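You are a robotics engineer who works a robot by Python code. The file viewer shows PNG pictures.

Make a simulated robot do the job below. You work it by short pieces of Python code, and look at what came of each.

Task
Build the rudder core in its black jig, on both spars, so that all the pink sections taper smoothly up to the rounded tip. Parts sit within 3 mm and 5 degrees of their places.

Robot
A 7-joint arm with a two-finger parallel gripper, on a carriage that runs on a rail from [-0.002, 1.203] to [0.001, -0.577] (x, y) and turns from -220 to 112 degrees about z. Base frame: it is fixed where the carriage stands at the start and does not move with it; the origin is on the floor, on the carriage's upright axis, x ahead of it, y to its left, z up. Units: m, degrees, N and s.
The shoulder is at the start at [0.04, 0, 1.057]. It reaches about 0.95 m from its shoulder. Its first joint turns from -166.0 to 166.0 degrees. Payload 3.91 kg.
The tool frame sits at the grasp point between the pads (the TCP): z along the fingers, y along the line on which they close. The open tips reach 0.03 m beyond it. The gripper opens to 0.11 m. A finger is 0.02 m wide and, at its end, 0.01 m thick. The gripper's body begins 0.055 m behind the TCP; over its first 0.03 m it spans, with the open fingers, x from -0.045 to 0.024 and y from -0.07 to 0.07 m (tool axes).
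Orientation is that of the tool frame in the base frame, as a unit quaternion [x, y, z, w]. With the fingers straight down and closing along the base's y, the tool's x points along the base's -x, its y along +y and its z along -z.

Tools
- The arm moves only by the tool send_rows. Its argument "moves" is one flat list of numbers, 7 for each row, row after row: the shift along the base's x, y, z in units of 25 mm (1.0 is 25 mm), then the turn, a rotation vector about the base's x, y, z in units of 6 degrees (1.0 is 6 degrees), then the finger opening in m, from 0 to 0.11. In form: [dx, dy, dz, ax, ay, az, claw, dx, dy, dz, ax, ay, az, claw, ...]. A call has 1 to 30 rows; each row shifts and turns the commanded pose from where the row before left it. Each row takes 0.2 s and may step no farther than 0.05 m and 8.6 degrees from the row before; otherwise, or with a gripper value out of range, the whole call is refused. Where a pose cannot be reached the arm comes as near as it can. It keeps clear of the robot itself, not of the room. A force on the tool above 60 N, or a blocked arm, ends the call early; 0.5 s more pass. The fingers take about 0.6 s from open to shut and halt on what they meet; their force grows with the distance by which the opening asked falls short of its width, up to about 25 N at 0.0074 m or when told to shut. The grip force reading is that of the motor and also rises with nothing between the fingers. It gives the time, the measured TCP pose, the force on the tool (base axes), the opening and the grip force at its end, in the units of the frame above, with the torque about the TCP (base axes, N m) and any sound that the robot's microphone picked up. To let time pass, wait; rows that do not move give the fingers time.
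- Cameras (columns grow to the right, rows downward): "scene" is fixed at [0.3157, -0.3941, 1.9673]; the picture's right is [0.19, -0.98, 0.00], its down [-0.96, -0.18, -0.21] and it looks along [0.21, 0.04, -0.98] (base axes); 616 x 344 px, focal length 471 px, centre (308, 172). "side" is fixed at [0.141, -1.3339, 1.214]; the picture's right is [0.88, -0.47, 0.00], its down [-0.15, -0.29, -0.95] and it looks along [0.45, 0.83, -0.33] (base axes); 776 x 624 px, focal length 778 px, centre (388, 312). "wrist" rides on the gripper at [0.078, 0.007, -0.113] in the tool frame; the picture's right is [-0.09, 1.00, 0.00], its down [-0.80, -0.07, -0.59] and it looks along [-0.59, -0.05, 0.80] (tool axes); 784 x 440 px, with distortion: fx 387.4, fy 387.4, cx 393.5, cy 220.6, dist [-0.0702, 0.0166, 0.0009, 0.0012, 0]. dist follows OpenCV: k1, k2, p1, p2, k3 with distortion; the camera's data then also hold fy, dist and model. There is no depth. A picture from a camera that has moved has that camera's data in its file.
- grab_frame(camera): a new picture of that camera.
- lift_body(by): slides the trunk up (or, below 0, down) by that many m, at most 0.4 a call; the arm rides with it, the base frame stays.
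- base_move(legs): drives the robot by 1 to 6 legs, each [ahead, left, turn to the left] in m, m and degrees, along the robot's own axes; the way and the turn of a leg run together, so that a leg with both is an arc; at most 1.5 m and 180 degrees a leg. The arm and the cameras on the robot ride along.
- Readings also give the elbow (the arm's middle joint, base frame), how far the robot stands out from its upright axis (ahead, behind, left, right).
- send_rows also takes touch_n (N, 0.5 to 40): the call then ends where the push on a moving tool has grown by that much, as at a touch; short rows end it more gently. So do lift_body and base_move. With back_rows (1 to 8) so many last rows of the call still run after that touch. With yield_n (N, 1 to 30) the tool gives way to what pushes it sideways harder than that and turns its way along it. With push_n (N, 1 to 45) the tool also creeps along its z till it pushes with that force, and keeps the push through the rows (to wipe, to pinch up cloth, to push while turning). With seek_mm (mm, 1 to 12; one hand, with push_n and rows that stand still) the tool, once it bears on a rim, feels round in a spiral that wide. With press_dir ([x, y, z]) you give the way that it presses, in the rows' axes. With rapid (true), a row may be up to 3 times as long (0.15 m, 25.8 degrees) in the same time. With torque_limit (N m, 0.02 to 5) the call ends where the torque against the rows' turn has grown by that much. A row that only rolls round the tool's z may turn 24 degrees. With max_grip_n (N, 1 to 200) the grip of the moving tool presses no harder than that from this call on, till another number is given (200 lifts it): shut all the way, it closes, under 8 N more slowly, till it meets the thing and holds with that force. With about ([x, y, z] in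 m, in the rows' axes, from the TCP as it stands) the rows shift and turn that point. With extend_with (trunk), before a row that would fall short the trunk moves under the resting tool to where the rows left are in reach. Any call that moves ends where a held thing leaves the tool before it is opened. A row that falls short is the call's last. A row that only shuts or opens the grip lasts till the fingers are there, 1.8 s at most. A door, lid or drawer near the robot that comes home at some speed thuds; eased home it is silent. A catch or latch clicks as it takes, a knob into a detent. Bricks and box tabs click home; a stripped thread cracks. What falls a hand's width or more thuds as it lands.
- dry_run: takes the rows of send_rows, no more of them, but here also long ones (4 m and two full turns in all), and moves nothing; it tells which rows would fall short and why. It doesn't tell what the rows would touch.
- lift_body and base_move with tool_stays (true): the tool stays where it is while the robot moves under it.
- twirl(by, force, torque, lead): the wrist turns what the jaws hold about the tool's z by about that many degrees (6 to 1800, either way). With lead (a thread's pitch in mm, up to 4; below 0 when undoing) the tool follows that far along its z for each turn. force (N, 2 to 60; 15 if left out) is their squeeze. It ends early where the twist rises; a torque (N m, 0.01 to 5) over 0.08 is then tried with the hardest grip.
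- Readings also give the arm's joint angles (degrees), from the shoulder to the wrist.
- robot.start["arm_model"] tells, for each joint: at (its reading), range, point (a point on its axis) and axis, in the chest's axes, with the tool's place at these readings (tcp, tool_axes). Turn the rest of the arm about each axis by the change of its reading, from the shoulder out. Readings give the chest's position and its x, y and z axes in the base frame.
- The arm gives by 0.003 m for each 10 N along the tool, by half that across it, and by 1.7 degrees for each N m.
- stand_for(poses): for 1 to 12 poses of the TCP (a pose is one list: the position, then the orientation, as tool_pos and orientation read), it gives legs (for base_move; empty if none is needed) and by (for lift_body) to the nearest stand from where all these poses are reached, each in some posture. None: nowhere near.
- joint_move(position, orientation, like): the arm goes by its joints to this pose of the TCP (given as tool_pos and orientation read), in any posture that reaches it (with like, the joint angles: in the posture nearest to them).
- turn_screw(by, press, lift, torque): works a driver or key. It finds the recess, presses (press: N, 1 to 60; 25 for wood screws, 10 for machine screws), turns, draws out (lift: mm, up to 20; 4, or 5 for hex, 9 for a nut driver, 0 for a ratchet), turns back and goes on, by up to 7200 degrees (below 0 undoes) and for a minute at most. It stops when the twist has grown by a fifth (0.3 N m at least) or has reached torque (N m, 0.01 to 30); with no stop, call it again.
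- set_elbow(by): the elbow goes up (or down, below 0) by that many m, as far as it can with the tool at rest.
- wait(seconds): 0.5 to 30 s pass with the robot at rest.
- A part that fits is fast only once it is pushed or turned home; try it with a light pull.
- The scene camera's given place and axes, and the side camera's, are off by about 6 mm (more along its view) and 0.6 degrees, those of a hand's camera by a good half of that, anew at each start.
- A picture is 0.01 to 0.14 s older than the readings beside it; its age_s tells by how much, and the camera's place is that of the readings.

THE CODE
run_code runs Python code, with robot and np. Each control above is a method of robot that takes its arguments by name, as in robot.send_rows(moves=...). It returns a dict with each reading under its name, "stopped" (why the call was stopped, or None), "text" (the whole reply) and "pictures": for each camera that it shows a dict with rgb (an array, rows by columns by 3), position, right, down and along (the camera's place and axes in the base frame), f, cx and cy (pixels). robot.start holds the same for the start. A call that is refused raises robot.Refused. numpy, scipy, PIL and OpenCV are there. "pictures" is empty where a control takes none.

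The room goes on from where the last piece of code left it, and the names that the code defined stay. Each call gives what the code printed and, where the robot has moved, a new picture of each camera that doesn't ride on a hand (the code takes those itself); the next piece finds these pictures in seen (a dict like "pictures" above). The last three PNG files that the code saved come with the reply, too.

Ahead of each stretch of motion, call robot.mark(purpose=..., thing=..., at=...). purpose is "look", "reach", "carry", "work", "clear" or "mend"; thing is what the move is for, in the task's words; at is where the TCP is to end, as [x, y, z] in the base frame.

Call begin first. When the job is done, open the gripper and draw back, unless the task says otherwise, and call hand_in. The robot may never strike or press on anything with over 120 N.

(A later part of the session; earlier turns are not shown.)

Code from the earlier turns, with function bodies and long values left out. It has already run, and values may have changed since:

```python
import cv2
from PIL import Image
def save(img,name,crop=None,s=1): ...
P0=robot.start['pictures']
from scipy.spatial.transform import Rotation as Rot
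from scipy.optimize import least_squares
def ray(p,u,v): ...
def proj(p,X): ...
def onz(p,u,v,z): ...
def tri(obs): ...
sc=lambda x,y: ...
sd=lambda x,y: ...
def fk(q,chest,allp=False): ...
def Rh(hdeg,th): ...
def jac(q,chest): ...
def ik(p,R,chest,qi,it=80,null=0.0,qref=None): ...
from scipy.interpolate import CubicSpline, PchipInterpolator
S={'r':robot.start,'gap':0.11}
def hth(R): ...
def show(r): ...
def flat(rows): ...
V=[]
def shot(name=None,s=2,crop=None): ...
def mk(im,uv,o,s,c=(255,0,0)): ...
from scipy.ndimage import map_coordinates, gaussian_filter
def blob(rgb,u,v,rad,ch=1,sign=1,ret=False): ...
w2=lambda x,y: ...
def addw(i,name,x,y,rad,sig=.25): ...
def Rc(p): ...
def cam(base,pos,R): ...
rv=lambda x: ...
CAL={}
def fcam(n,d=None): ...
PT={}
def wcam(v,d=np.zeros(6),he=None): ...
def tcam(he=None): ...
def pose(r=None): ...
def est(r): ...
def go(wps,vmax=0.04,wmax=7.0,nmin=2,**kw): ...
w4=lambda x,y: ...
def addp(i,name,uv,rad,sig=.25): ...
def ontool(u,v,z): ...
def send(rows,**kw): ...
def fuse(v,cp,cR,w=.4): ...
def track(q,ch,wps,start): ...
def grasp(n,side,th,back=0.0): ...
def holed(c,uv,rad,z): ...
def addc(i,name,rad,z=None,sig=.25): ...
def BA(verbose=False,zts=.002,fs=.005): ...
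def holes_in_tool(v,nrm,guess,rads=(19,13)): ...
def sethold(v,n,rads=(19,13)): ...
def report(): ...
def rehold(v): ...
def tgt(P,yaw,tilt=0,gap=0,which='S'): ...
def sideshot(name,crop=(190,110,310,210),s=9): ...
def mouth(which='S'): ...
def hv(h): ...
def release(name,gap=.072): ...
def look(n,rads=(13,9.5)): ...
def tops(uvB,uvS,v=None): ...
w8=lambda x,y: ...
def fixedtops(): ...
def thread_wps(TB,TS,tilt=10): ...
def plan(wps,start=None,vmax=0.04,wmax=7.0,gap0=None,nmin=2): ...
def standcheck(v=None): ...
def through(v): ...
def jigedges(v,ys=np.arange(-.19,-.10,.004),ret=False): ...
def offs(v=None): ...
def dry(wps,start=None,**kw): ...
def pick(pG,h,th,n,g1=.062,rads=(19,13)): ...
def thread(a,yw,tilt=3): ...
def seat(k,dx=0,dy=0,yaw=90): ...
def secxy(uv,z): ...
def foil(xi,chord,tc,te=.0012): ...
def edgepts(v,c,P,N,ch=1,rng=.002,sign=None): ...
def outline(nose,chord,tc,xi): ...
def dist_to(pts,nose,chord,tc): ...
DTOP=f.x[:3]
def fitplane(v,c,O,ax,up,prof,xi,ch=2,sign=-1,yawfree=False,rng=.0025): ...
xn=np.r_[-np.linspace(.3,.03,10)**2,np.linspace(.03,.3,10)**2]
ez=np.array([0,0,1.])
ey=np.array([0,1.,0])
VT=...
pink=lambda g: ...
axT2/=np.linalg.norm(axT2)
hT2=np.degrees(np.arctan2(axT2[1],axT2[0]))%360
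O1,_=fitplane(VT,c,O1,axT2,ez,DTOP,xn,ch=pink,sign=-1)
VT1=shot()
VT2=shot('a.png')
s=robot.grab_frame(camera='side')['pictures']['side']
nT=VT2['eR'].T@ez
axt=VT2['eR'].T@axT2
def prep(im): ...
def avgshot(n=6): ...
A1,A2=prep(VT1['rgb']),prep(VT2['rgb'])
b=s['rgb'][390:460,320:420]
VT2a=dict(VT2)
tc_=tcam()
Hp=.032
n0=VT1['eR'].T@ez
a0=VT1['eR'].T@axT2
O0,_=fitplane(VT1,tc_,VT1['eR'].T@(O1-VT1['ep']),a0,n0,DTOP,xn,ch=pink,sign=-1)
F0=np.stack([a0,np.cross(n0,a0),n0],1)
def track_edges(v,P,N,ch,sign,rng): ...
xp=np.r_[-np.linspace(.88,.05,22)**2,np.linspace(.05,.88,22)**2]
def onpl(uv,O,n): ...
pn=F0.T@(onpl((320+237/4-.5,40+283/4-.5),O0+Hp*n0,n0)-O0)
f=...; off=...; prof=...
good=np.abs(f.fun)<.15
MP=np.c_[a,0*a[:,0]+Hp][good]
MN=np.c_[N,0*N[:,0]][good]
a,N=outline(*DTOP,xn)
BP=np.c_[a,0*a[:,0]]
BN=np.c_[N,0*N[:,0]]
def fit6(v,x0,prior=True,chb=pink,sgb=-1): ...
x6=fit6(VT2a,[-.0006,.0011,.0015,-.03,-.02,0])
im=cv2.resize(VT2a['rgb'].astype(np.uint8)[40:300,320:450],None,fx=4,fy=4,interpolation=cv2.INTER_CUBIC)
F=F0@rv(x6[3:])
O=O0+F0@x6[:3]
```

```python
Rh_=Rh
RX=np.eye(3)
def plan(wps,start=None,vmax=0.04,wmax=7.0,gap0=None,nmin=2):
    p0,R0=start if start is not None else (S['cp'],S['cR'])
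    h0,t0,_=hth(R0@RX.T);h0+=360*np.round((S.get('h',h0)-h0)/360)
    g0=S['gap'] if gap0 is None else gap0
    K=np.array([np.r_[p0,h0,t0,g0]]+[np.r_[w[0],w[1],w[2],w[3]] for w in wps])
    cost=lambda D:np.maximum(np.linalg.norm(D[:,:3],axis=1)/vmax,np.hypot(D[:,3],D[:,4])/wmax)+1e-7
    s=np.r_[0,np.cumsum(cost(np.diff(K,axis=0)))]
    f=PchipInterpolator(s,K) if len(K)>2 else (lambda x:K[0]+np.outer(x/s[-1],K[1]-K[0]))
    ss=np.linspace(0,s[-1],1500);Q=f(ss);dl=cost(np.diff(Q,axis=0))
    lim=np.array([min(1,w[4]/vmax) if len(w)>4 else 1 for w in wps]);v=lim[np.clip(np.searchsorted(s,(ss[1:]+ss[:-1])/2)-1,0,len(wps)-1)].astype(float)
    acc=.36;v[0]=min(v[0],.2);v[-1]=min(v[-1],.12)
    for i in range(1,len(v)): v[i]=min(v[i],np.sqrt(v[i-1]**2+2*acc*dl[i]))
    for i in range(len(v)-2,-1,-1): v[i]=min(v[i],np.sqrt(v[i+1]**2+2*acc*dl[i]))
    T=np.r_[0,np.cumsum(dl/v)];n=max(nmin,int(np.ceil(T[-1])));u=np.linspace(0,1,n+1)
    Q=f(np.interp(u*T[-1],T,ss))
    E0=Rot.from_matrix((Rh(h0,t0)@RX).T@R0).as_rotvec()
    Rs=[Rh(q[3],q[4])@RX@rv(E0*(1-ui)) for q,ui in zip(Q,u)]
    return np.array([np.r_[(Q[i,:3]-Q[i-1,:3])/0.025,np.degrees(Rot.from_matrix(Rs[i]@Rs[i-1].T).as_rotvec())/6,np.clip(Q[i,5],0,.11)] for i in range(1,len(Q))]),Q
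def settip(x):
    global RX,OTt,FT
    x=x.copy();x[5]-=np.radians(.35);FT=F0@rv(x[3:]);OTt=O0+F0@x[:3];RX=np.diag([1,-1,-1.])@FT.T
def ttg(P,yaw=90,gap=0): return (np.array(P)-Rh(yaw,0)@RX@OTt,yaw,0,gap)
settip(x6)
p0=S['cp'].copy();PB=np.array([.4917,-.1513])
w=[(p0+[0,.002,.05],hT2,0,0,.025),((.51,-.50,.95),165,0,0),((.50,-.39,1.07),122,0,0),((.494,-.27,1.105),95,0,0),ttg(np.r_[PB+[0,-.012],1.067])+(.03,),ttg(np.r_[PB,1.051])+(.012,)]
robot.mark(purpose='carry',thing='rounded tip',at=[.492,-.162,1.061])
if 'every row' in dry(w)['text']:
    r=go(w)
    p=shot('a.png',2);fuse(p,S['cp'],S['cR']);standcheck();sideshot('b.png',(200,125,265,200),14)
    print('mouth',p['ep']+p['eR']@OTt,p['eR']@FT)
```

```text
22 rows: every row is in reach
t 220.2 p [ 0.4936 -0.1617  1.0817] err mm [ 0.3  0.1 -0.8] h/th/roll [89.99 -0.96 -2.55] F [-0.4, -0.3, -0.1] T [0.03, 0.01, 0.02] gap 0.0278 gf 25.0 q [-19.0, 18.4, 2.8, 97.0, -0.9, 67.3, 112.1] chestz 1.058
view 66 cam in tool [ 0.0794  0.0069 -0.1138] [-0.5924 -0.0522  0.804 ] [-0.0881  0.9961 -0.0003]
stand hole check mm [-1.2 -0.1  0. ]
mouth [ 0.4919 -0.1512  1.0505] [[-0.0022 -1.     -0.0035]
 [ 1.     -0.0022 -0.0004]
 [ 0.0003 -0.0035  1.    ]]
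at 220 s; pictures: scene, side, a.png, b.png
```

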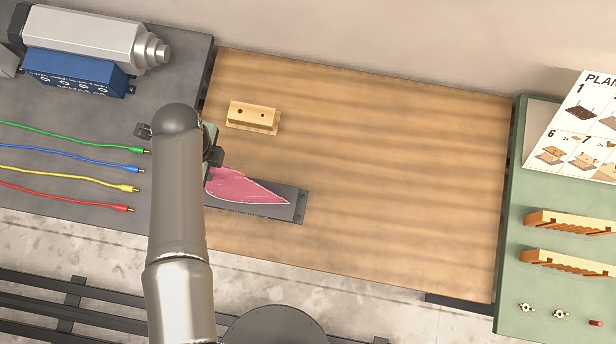

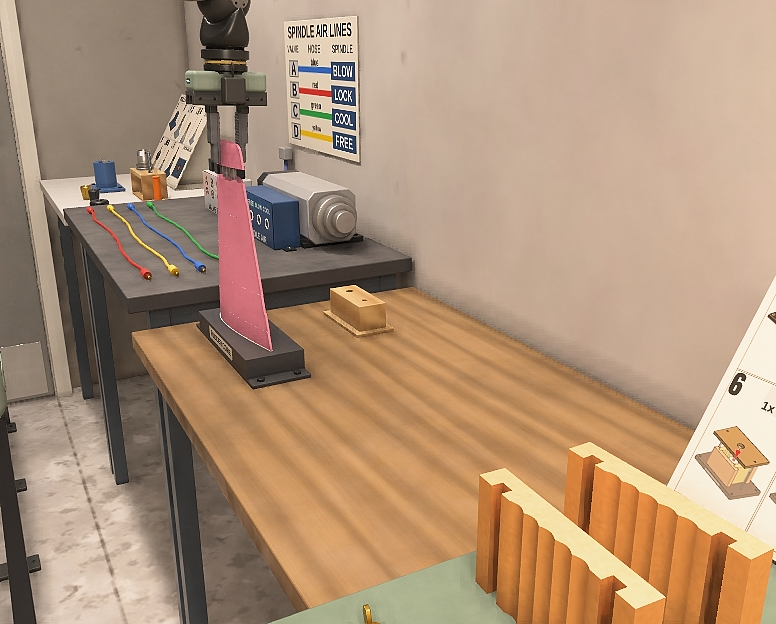

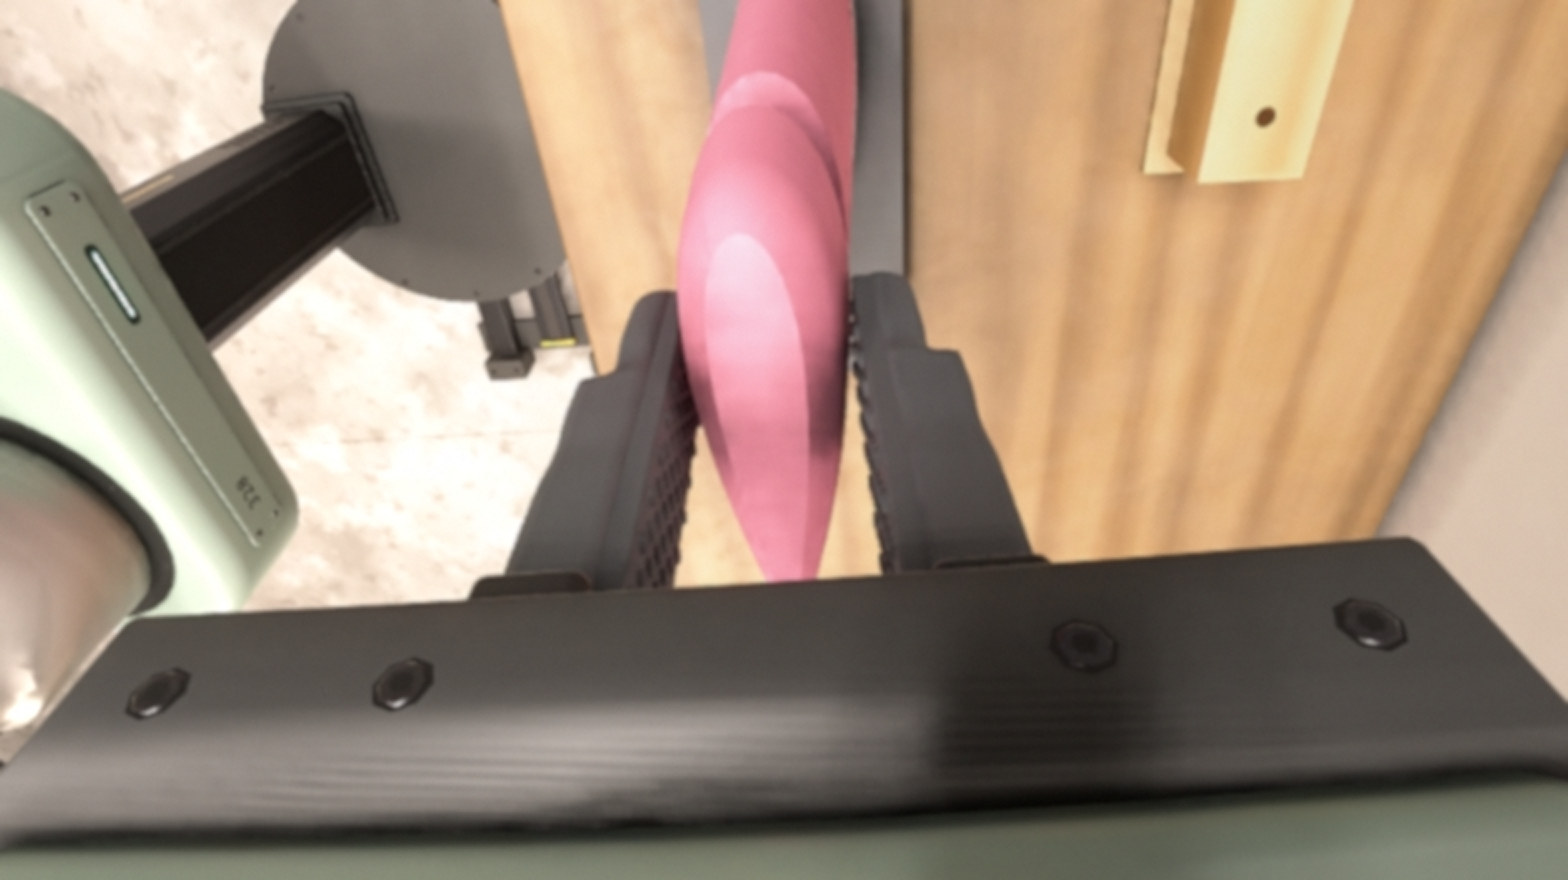

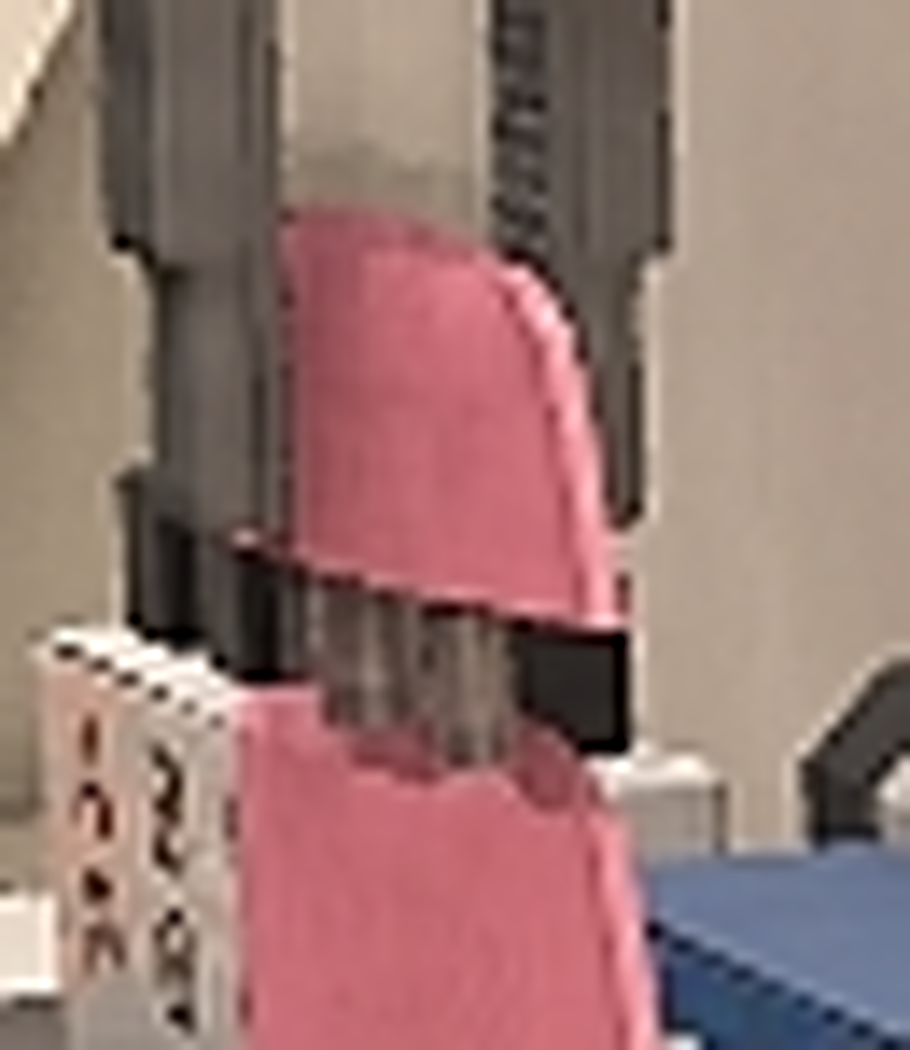

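```python
v=dict(V[-1]);v['rgb']=avgshot(8)
x7=fit6(v,x6,prior=False,chb=1,sgb=1)
xq=np.r_[-np.linspace(.26,.03,10)**2,np.linspace(.03,.26,10)**2]
ob,_=fitplane(v,tc_,OTt,FT[:,0],FT[:,2],DTOP,xq,ch=1,sign=1,rng=.001)
c=wcam(v);oh,_=fitplane(v,c,np.r_[PB,1.0295],ey,ez,DTOP,xq,ch=1,sign=-1,rng=.002)
held=v['ep']+v['eR']@ob;print('held',held,'below',oh,'offset mm',1e3*(held-oh))
sv=robot.grab_frame(camera='side')['pictures']['side']
print('side: TE held',proj(fcam('side'),held+v['eR']@FT@[-.083,0,0]),'seen',200+602/14-.5,125+628/14-.5,' TE below',proj(fcam('side'),oh+[0,-.083,0]),'seen',200+605/14-.5,125+815/14-.5)
im=cv2.resize(v['rgb'].astype(np.uint8)[20:130,330:440],None,fx=8,fy=8,interpolation=cv2.INTER_CUBIC);Image.fromarray(im).save('a.png')
```

```text
shift mm [0.6  0.09 1.91] rot deg [-4.2  -2.16  0.17] +- [0.09 0.07 0.31] [0.12 0.14 0.09] rms px 0.51
  shift mm [ 0.7  -0.88] yaw 0.00 rms 0.39
  shift mm [ 0.78 -0.11] yaw 0.00 rms 0.11
held [ 0.4928 -0.1505  1.0505] below [ 0.4918 -0.1505  1.0295] offset mm [ 1.0197 -0.0205 21.0397]
side: TE held [[242.8471 168.9457]] seen 242.5 169.35714285714286  TE below [[242.9607 183.4866]] seen 242.71428571428572 182.71428571428572
at 220 s; pictures: a.png
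```

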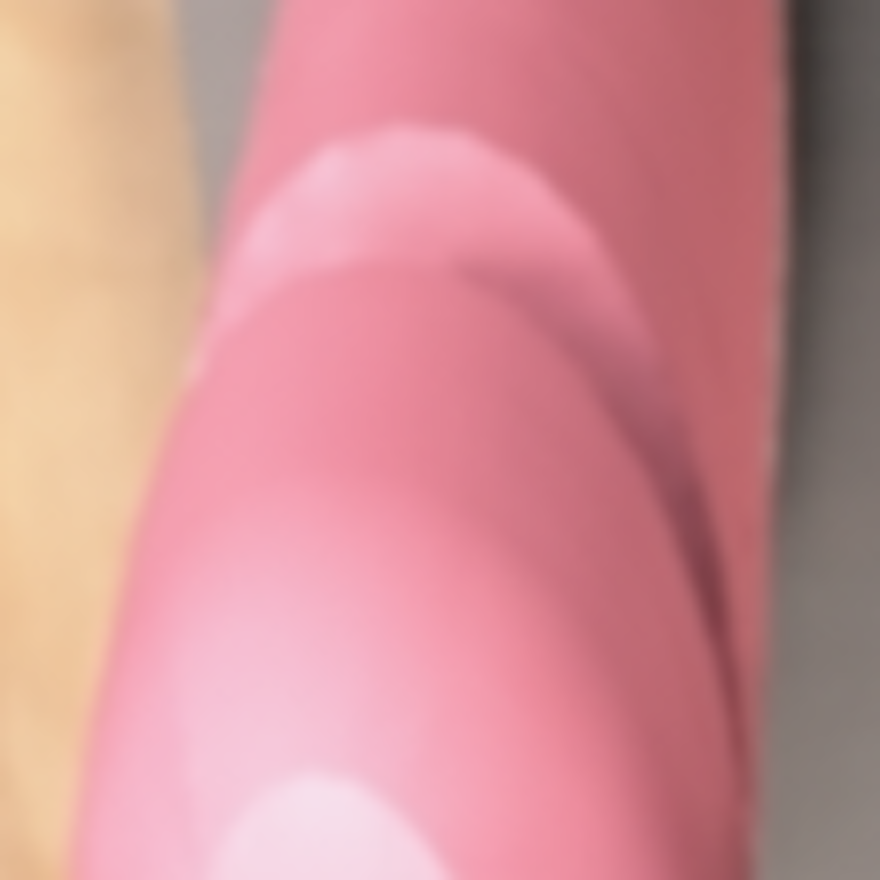

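```python
a,N=outline(*DTOP,xq);P=OTt+np.c_[a,0*a[:,0]]@FT.T;Nn=np.c_[N,0*N[:,0]]@FT.T
E=edgepts(v,tc_,P,Nn,ch=1,rng=.0007,sign=None);print(np.round(((E-P)*Nn).sum(1)*1e3,2))
Pw,Nw=OTt+MP@FT.T,MN@FT.T;E=edgepts(v,tc_,Pw,Nw,ch=1,rng=.0007,sign=-1);print(np.round(((E-Pw)*Nw).sum(1)*1e3,2))
held=v['ep']+v['eR']@OTt;d=(oh-held)[:2];print('to move mm',d*1e3)
```

```text
[-0.25 -0.2  -0.1  -0.1  -0.05 -0.05 -0.1   0.45  0.05  0.1   0.05  0.15  0.15  0.05  0.    0.1  -0.15  0.    0.   -0.1 ]
[ 0.05  0.05  0.05  0.    0.05  0.05  0.    0.05  0.    0.   -0.05  0.05  0.    0.    0.   -0.05  0.    0.   -0.05  0.05  0.05  0.05  0.05  0.
  0.05 -0.05 -0.1  -0.2  -0.25 -0.5  -0.55 -0.7 ]
to move mm [-0.142   0.7183]
at 220 s; pictures: none, as the robot has not moved
```

```python
a=PB+[-.0003,.0006]
r=go([ttg(np.r_[a,1.047])+(.003,),ttg(np.r_[a,1.040])+(.003,),ttg(np.r_[a,1.022])],vmax=.004,touch_n=4)
p=shot('a.png',2);fuse(p,S['cp'],S['cR']);sideshot('b.png',(200,125,265,200),14)
print('mouth',p['ep']+p['eR']@OTt)
```

```text
t 222.4 p [ 0.4937 -0.1599  1.0611] err mm [0.7 1.3 0. ] h/th/roll [90.01 -0.91 -2.57] F [-0.3, -0.4, 1.1] T [0.04, -0.02, -0.02] gap 0.0278 gf 24.9 q [-19.2, 19.6, 2.8, 98.8, -0.9, 64.4, 112.2] chestz 1.0579
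  >> 10 rows ["stopped in row 9: the force on the tool changed by as much as was asked; the commanded pose now lies on the row's line, as far along as the tool got"]
view 67 cam in tool [ 0.0779  0.0069 -0.1152] [-0.5946 -0.0515  0.8024] [-0.0888  0.996  -0.0018]
mouth [ 0.4919 -0.1499  1.0296]
at 222 s; pictures: scene, side, a.png, b.png
```

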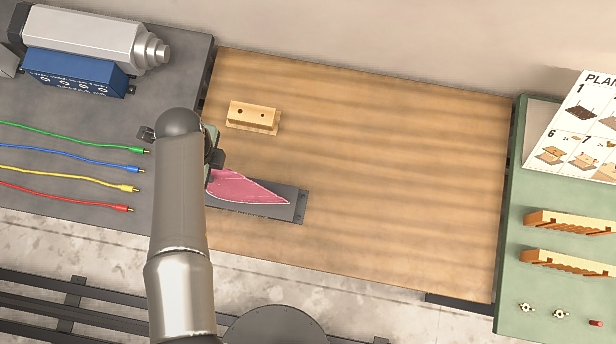

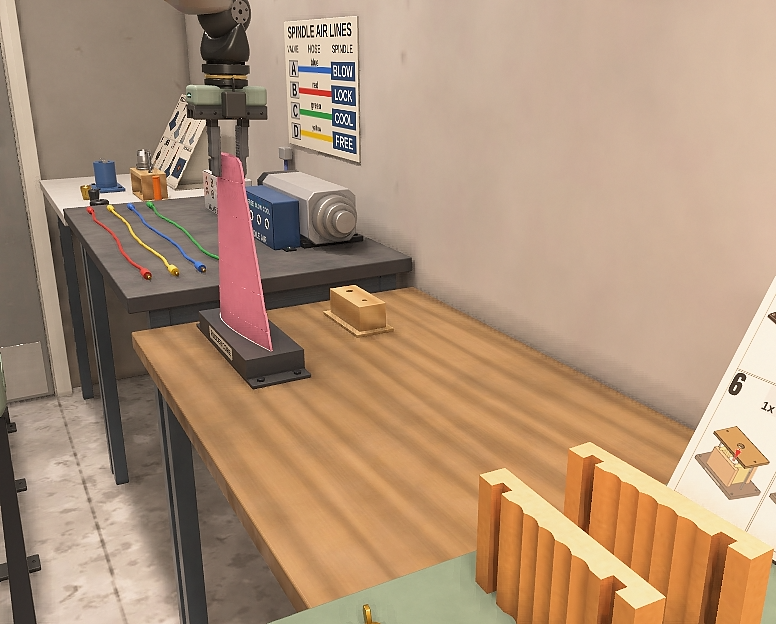

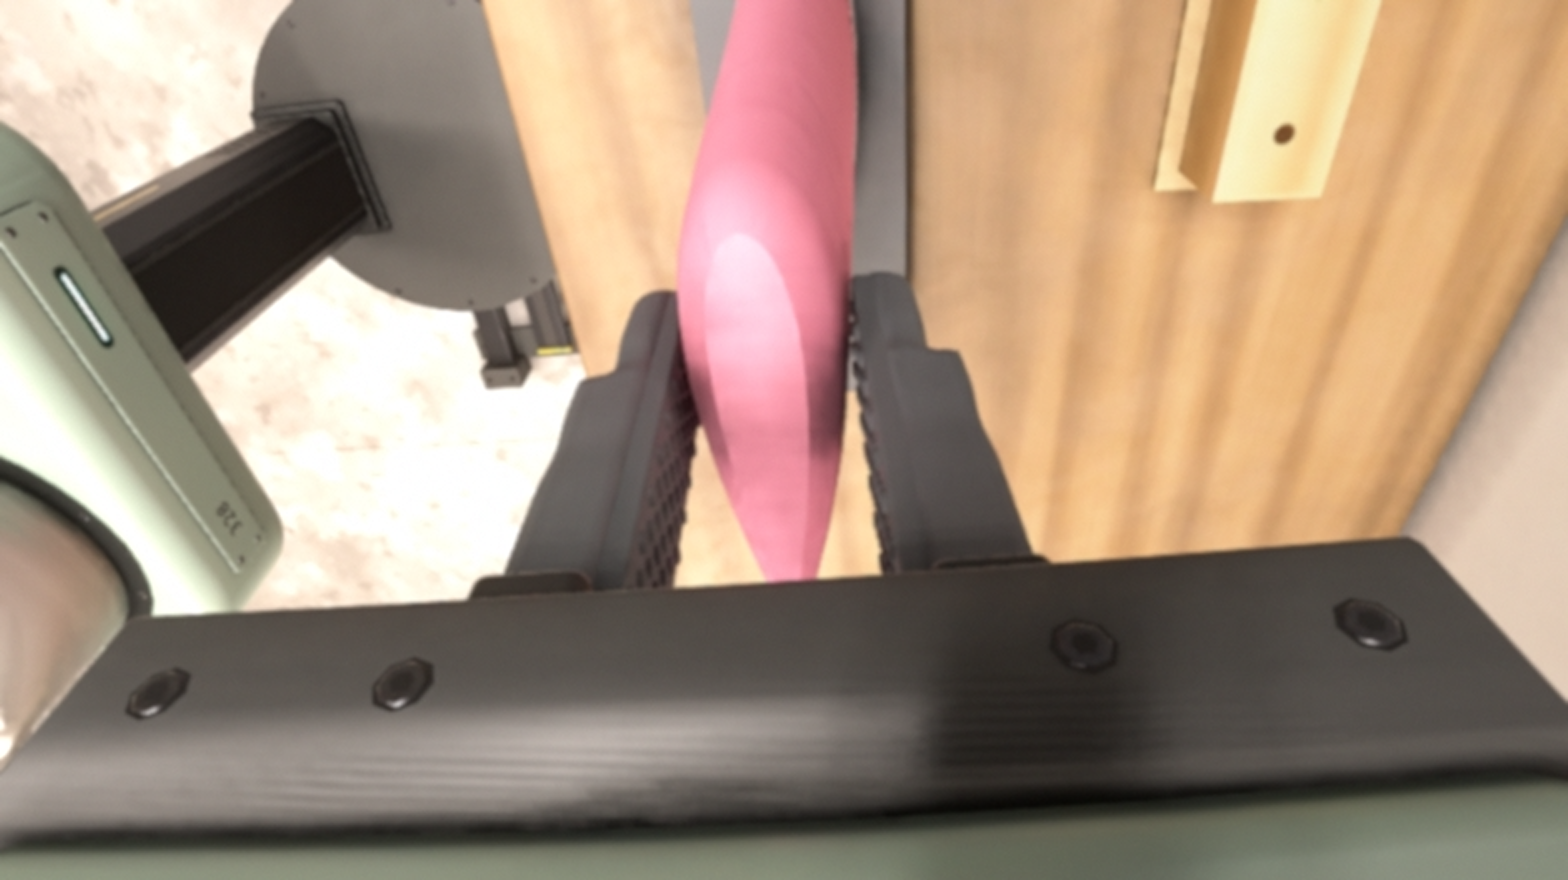

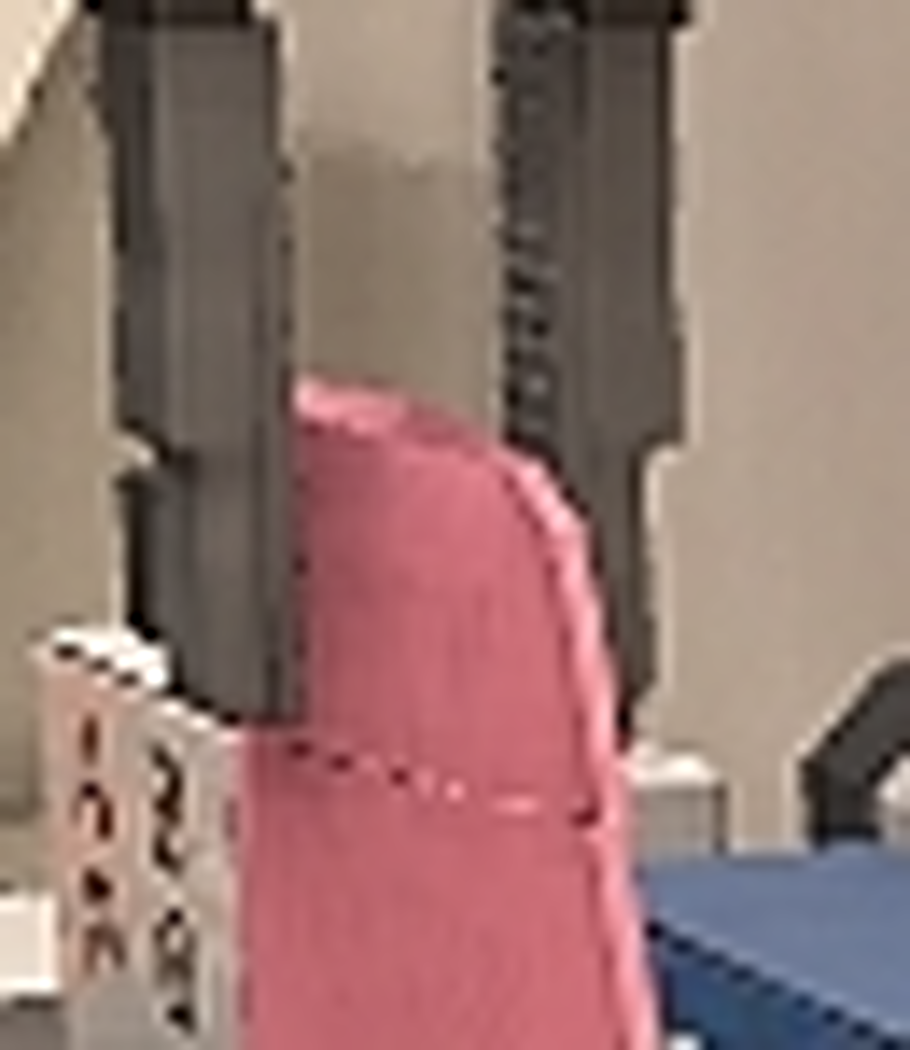

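```python
def camfix(v):
    """tool position corrected by still features: the stand's hole and corners, seen also in earlier upright views"""
    e=standcheck(v);return v['ep']-e
for i in(13,62,66,67): print(i,end=' ');standcheck(V[i])
v=V[-1];print('tip mouth',camfix(v)+v['eR']@OTt,'jig hole',PT['jigB'])
sv=robot.grab_frame(camera='side')['pictures']['side'];im=cv2.resize(sv['rgb'][140:370,195:295],None,fx=5,fy=5,interpolation=cv2.INTER_CUBIC)
te=[[.4926,-.1514-.75*(.2195-k*.01205),CAL['zj']+.026*k] for k in range(10)]
mk(im,proj(fcam('side'),te),(195,140),5,(0,0,255));Image.fromarray(im).save('a.png')
```

```text
13 stand hole check mm [-0.3 -0.3  0. ]
62 stand hole check mm [-1.3 -0.3  0. ]
66 stand hole check mm [-1.2 -0.1  0. ]
67 stand hole check mm [-2.3 -0.3  0. ]
stand hole check mm [-2.3 -0.3  0. ]
tip mouth [ 0.4942 -0.1496  1.0296] jig hole [ 0.4927 -0.1514  0.7955]
at 222 s; pictures: a.png
```

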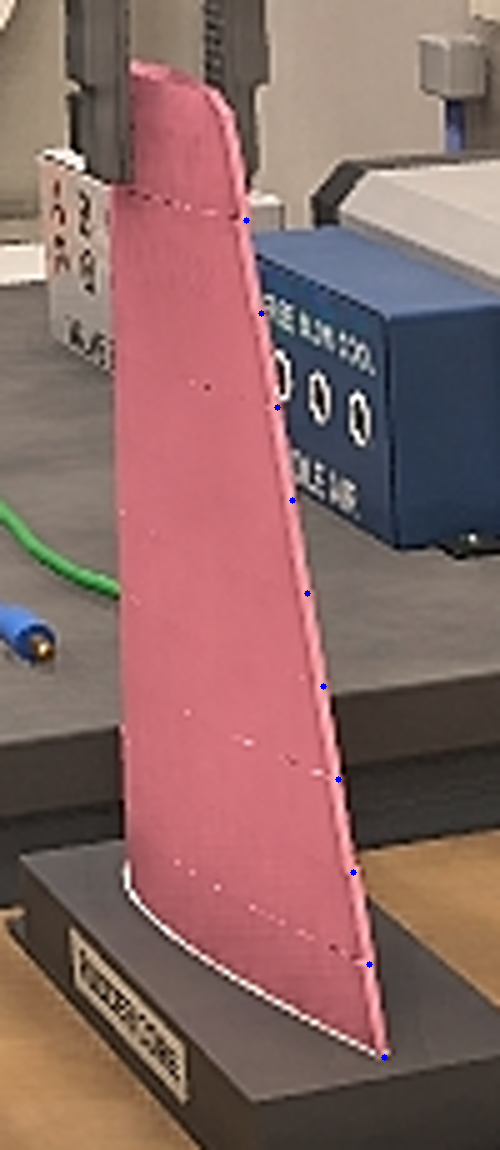

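```python
def standpx(v): return blob(v['rgb'],*proj(wcam(v),PT['stS'])[0],4.5)
v0=dict(V[-1]);v0['rgb']=avgshot(4);u0=standpx(v0)
robot.mark(purpose='work',thing='rounded tip',at=[.493,-.1625,1.061])
r=send([[0,-.034,.004,0,0,0,0],[0,-.03,0,0,0,0,0]],touch_n=5)
p=shot('a.png',2);fuse(p,S['cp'],S['cR']);v1=dict(p);v1['rgb']=avgshot(4);u1=standpx(v1)
c=wcam(v0);print('moved by picture mm',1e3*(onz(c,*u0,PT['stS'][2])-onz(c,*u1,PT['stS'][2])),'tip mouth',camfix(v1)+v1['eR']@OTt)
sideshot('b.png',(195,140,295,370),5);
```

```text
t 223.1 p [ 0.4934 -0.1623  1.0616] err mm [0.4 0.4 0.5] h/th/roll [90.05 -0.86 -2.56] F [-0.1, -0.1, -0.4] T [0.02, 0.0, -0.03] gap 0.0278 gf 24.5 q [-19.0, 19.4, 2.7, 98.9, -0.9, 64.4, 112.0] chestz 1.058
view 68 cam in tool [ 0.077   0.0062 -0.113 ] [-0.5927 -0.0519  0.8037] [-0.0885  0.996  -0.001 ]
stand hole check mm [-1.8  0.2  0. ]
moved by picture mm [-0.4177 -2.4943  0.    ] tip mouth [ 0.4935 -0.1522  1.03  ]
at 223 s; pictures: scene, side, a.png, b.png
```

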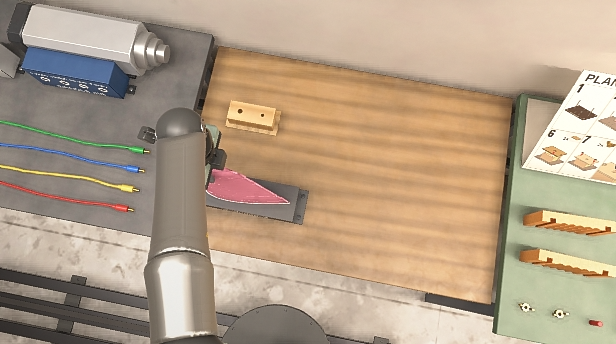

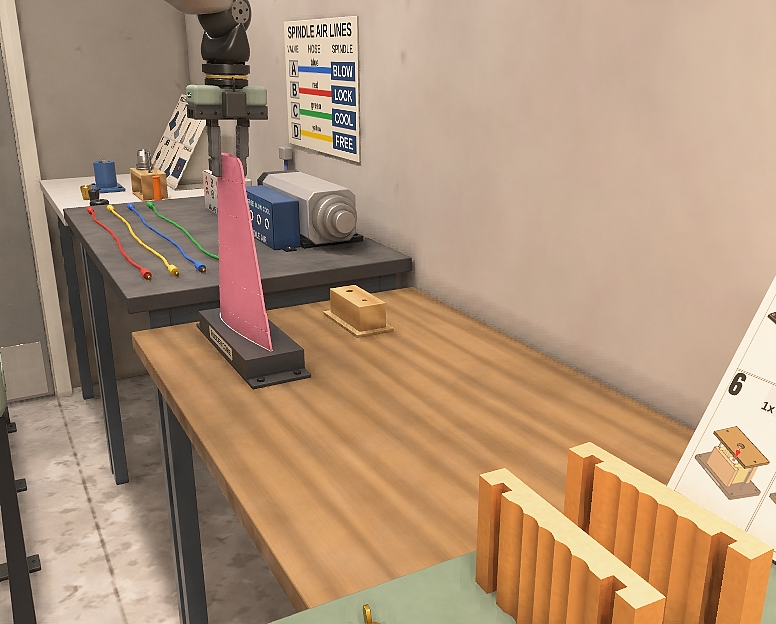

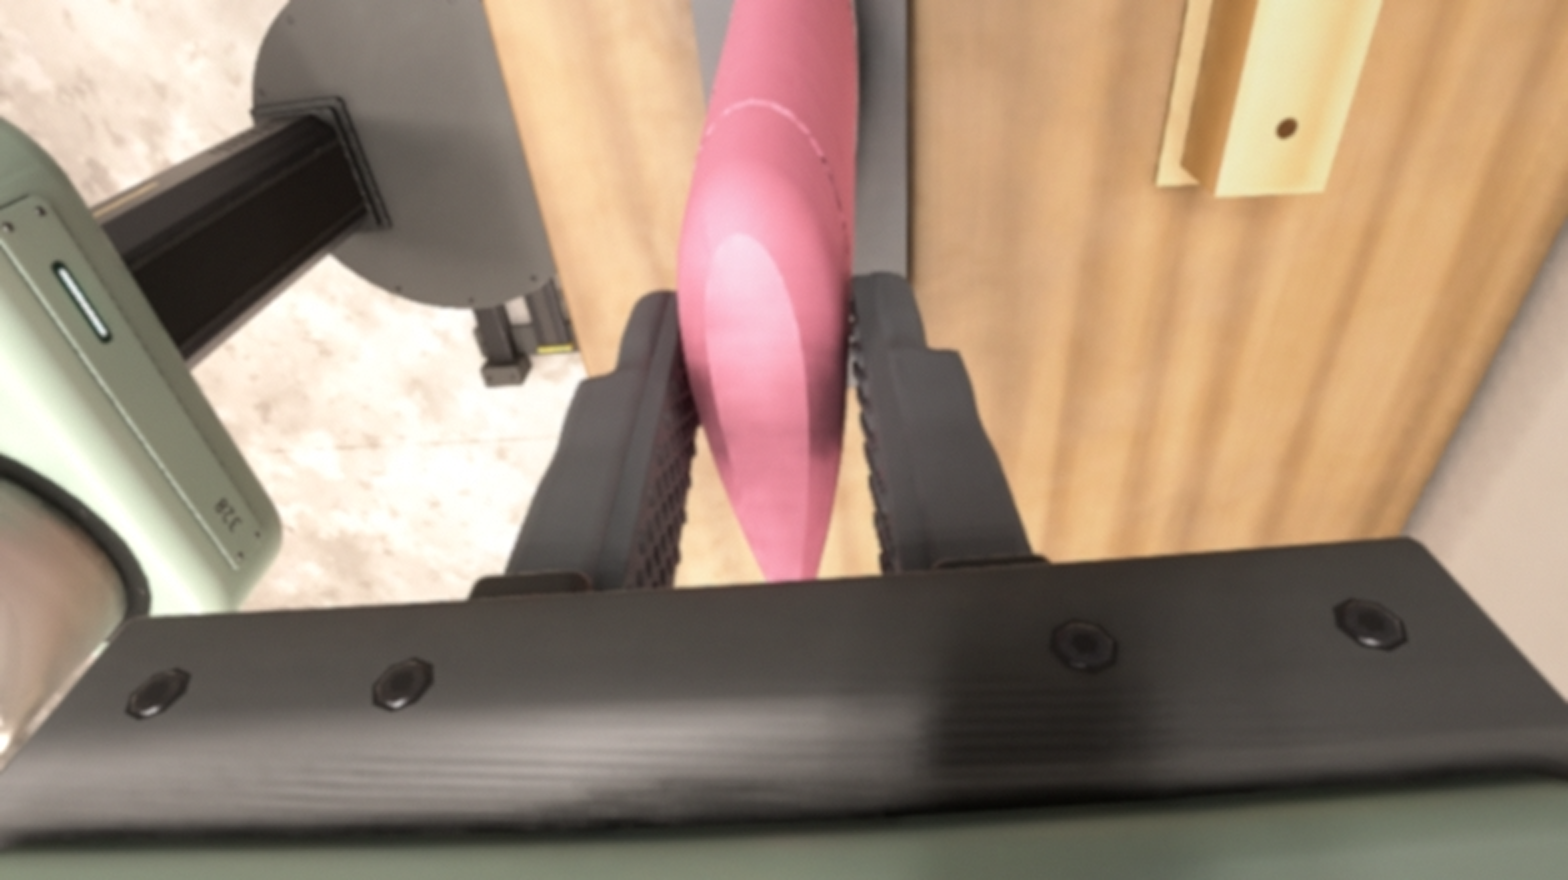

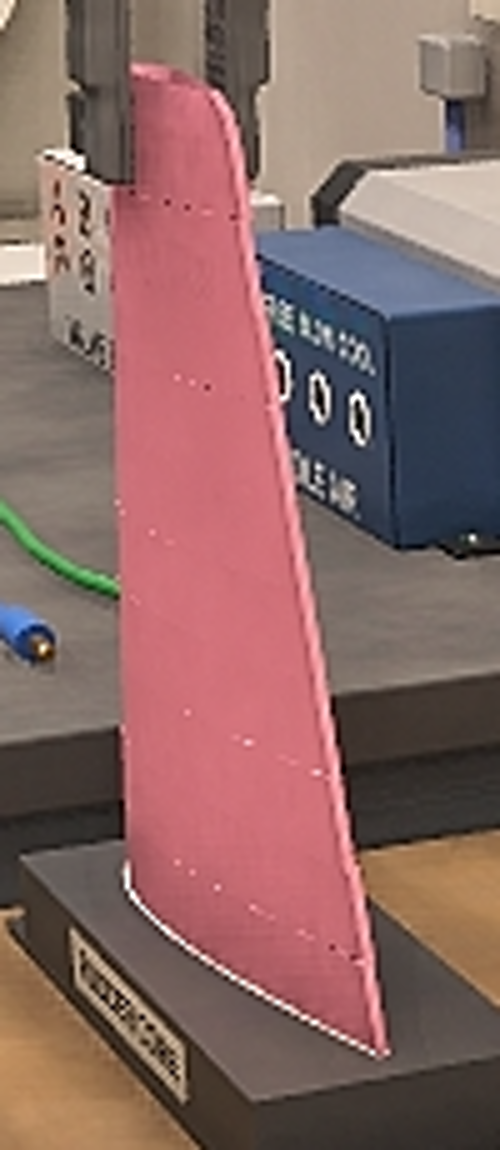

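```python
import inspect
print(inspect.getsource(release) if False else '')
print(S['cp'], S.keys())
p0=S['cp'].copy()
w=[(p0+[0,0,.055],90,0,.052,.02),((.46,-.34,1.15),90,0,.06)]
try:
    print(dry(w))
except Exception as e:
    print('err',e)
print('RX',RX)
```

```text
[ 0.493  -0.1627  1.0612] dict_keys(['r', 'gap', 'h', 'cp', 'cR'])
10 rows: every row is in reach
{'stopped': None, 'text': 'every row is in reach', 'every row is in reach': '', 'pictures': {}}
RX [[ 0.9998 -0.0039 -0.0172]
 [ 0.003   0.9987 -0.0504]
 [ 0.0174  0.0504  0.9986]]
at 223 s; pictures: scene, side
```

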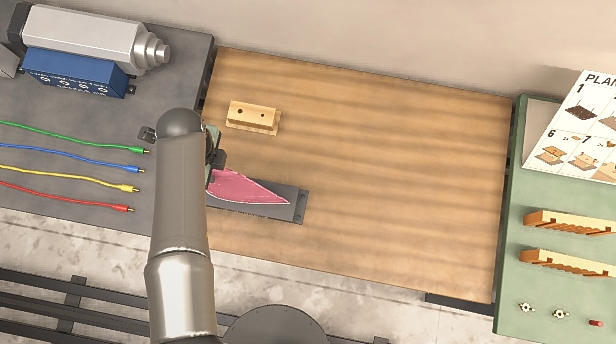

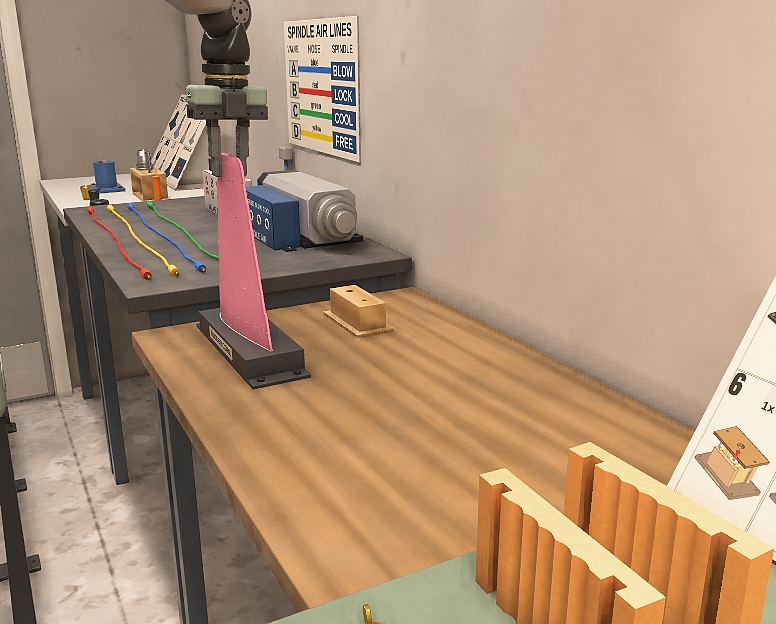

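```python
release('rounded tip', .052)
p0=S['cp'].copy()
robot.mark(purpose='clear', thing='rounded tip', at=[.46,-.34,1.15])
w=[(p0+[0,0,.055],90,0,.052,.02),((.46,-.34,1.15),90,0,.06)]
go(w)
print(S['r']['text'])
shot('a.png')
sideshot('b.png',(195,140,295,370),5)
```

```text
t 223.7 p [ 0.4934 -0.1623  1.0616] err mm [0.4 0.4 0.5] h/th/roll [90.05 -0.86 -2.56] F [0.2, -0.6, -0.2] T [0.01, -0.04, -0.01] gap 0.0518 gf 0.0 q [-19.0, 19.4, 2.7, 98.9, -0.9, 64.4, 112.0] chestz 1.058
  >> 1 rows ['mean force: [-0.18, -0.02, -0.3]']
t 226.2 p [ 0.4607 -0.3407  1.1516] err mm [ 0.7 -0.7  1.6] h/th/roll [90.06 -0.8  -2.82] F [0.0, 0.1, -1.4] T [-0.01, 0.0, 0.01] gap 0.0601 gf 0.1 q [-5.4, 6.0, -5.8, 102.1, -0.2, 74.8, 89.6] chestz 1.058
time_s: 226.2
tool_pos: [0.4613, -0.3409, 1.1521]
orientation: [0.706, 0.707, -0.022, -0.012]
contact_force: [0.0, 0.1, -1.4]
torque: [-0.01, 0.0, 0.01]
finger_gap: 0.0601
grip_force: 0.1
joint angles: [-5.4, 6.0, -5.8, 102.1, -0.2, 74.8, 89.6]
elbow: [0.1164, -0.3373, 1.4337]
joints allow a turn about the tool's z of: [80.0, -260.0]
trunk travel left (down, up): [-0.504, 0.086]
robot x, y, heading: [0.0009, -0.3431, -0.0]
stands out: [0.522, 0.209, 1.752, 0.448]
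chest position: [0.0005, -0.3377, 1.058]
chest axes: [[1.0, 0.0, -0.0001], [0.0, 1.0, -0.0001], [0.0001, 0.0001, 1.0]]
view 69 cam in tool [ 0.0772  0.0072 -0.114 ] [-0.5934 -0.0535  0.8031] [-0.0873  0.9962  0.0019]
at 226 s; pictures: scene, side, a.png, b.png
```

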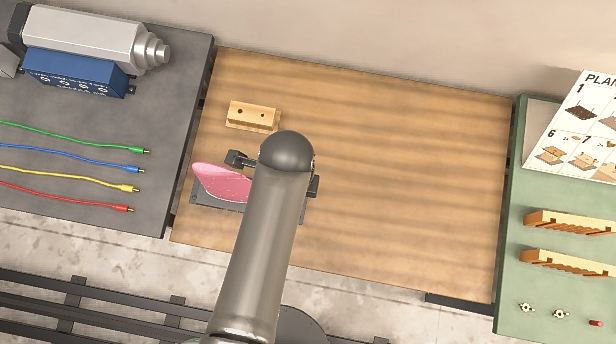

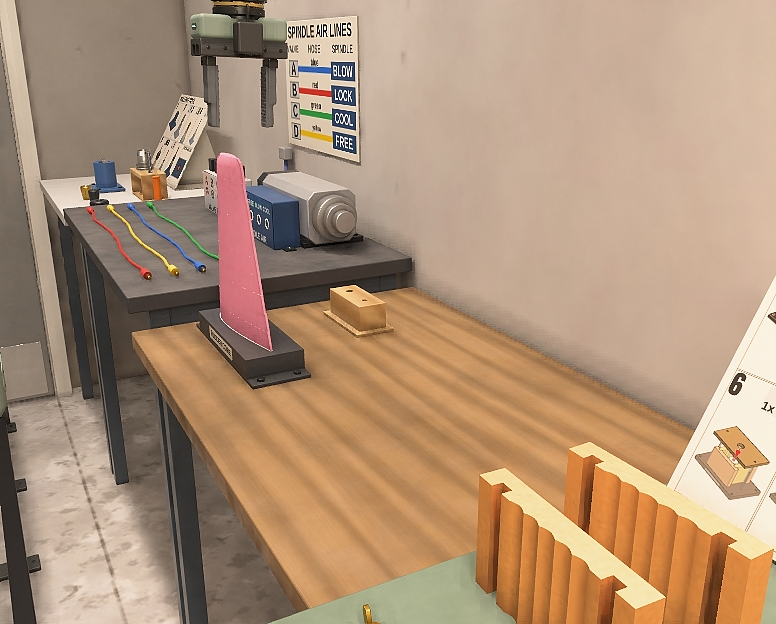

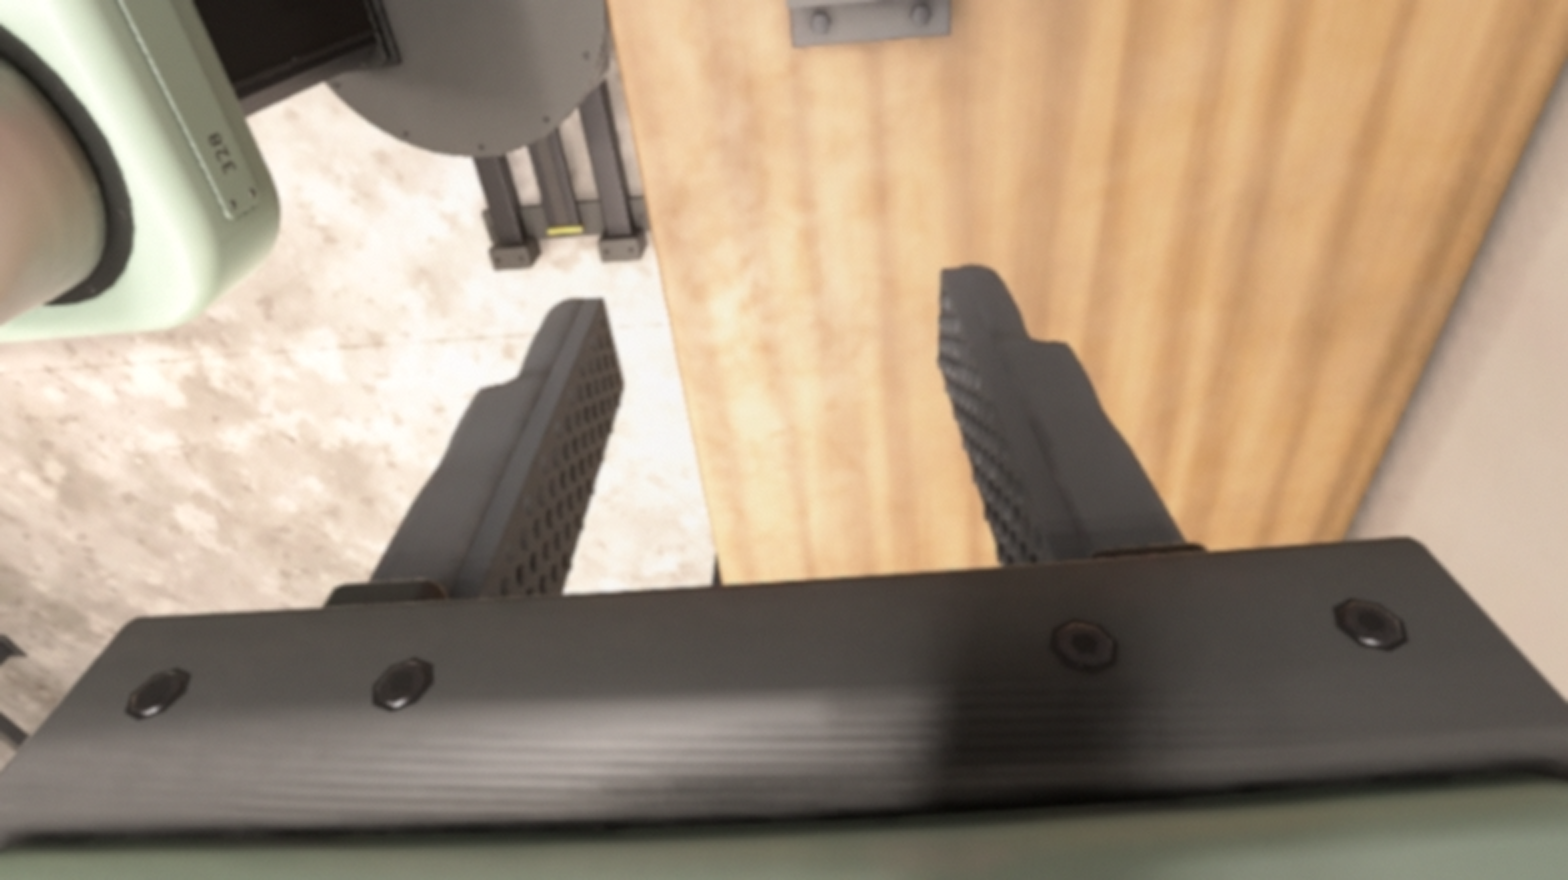

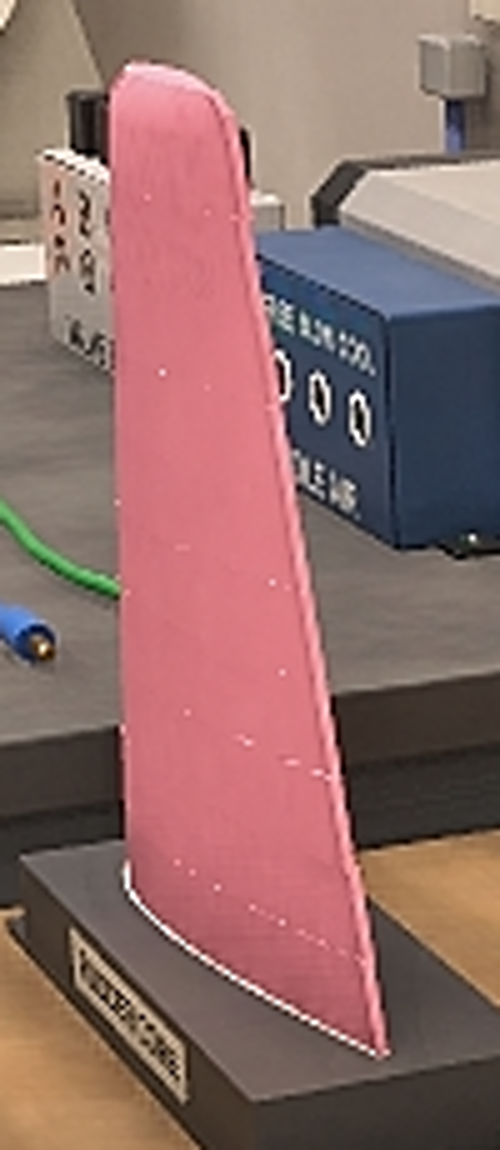

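```python
from PIL import Image, ImageDraw
def stack(cam,n=6):
    ims=[]
    for i in range(n):
        r=robot.grab_frame(camera=cam)
        ims.append(r['pictures'][cam]['rgb'].astype(float))
    return np.mean(ims,0), r['pictures'][cam]
im,pc=stack('scene')
box=(175,140,275,225);k=10
I=Image.fromarray(im.astype(np.uint8)).crop(box).resize(((box[2]-box[0])*k,(box[3]-box[1])*k),Image.BICUBIC)
I.save('c.png')
im2,pc2=stack('side')
box=(200,140,270,230);k=11
I=Image.fromarray(im2.astype(np.uint8)).crop(box).resize(((box[2]-box[0])*k,(box[3]-box[1])*k),Image.BICUBIC)
I.save('d.png')
# silhouette edges of the pink core per row in the side picture
R,G,B=im2[...,0],im2[...,1],im2[...,2]
m=(R-G>55)&(B-G>5)
rows=[]
for v in range(160,345,6):
    u=np.where(m[v,210:285])[0]+210
    if len(u): rows.append((v,u.min(),u.max()))
print(rows)
print(CAL.keys() if hasattr(CAL,'keys') else CAL)
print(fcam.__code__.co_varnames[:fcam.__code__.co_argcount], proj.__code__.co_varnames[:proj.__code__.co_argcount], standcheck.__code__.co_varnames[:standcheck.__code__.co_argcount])
```

```text
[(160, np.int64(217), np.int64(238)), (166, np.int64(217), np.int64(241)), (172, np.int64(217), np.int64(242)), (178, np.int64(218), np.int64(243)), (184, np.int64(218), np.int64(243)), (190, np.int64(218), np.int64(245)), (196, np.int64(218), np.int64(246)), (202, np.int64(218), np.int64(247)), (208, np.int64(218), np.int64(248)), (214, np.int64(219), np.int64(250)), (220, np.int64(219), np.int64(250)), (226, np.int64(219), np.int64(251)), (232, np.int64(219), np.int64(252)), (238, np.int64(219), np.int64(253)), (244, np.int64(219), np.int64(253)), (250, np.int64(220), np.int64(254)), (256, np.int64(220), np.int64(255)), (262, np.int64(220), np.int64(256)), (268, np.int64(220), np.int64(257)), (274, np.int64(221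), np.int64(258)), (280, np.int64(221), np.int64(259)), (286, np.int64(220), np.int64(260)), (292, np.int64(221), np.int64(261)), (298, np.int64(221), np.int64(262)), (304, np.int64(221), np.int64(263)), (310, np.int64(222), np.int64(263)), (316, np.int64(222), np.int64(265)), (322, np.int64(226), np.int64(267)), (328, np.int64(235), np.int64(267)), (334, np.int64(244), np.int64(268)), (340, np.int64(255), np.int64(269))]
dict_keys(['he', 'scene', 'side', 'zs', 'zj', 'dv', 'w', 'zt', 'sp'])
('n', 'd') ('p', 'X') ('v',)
at 226 s; pictures: c.png, d.png
```

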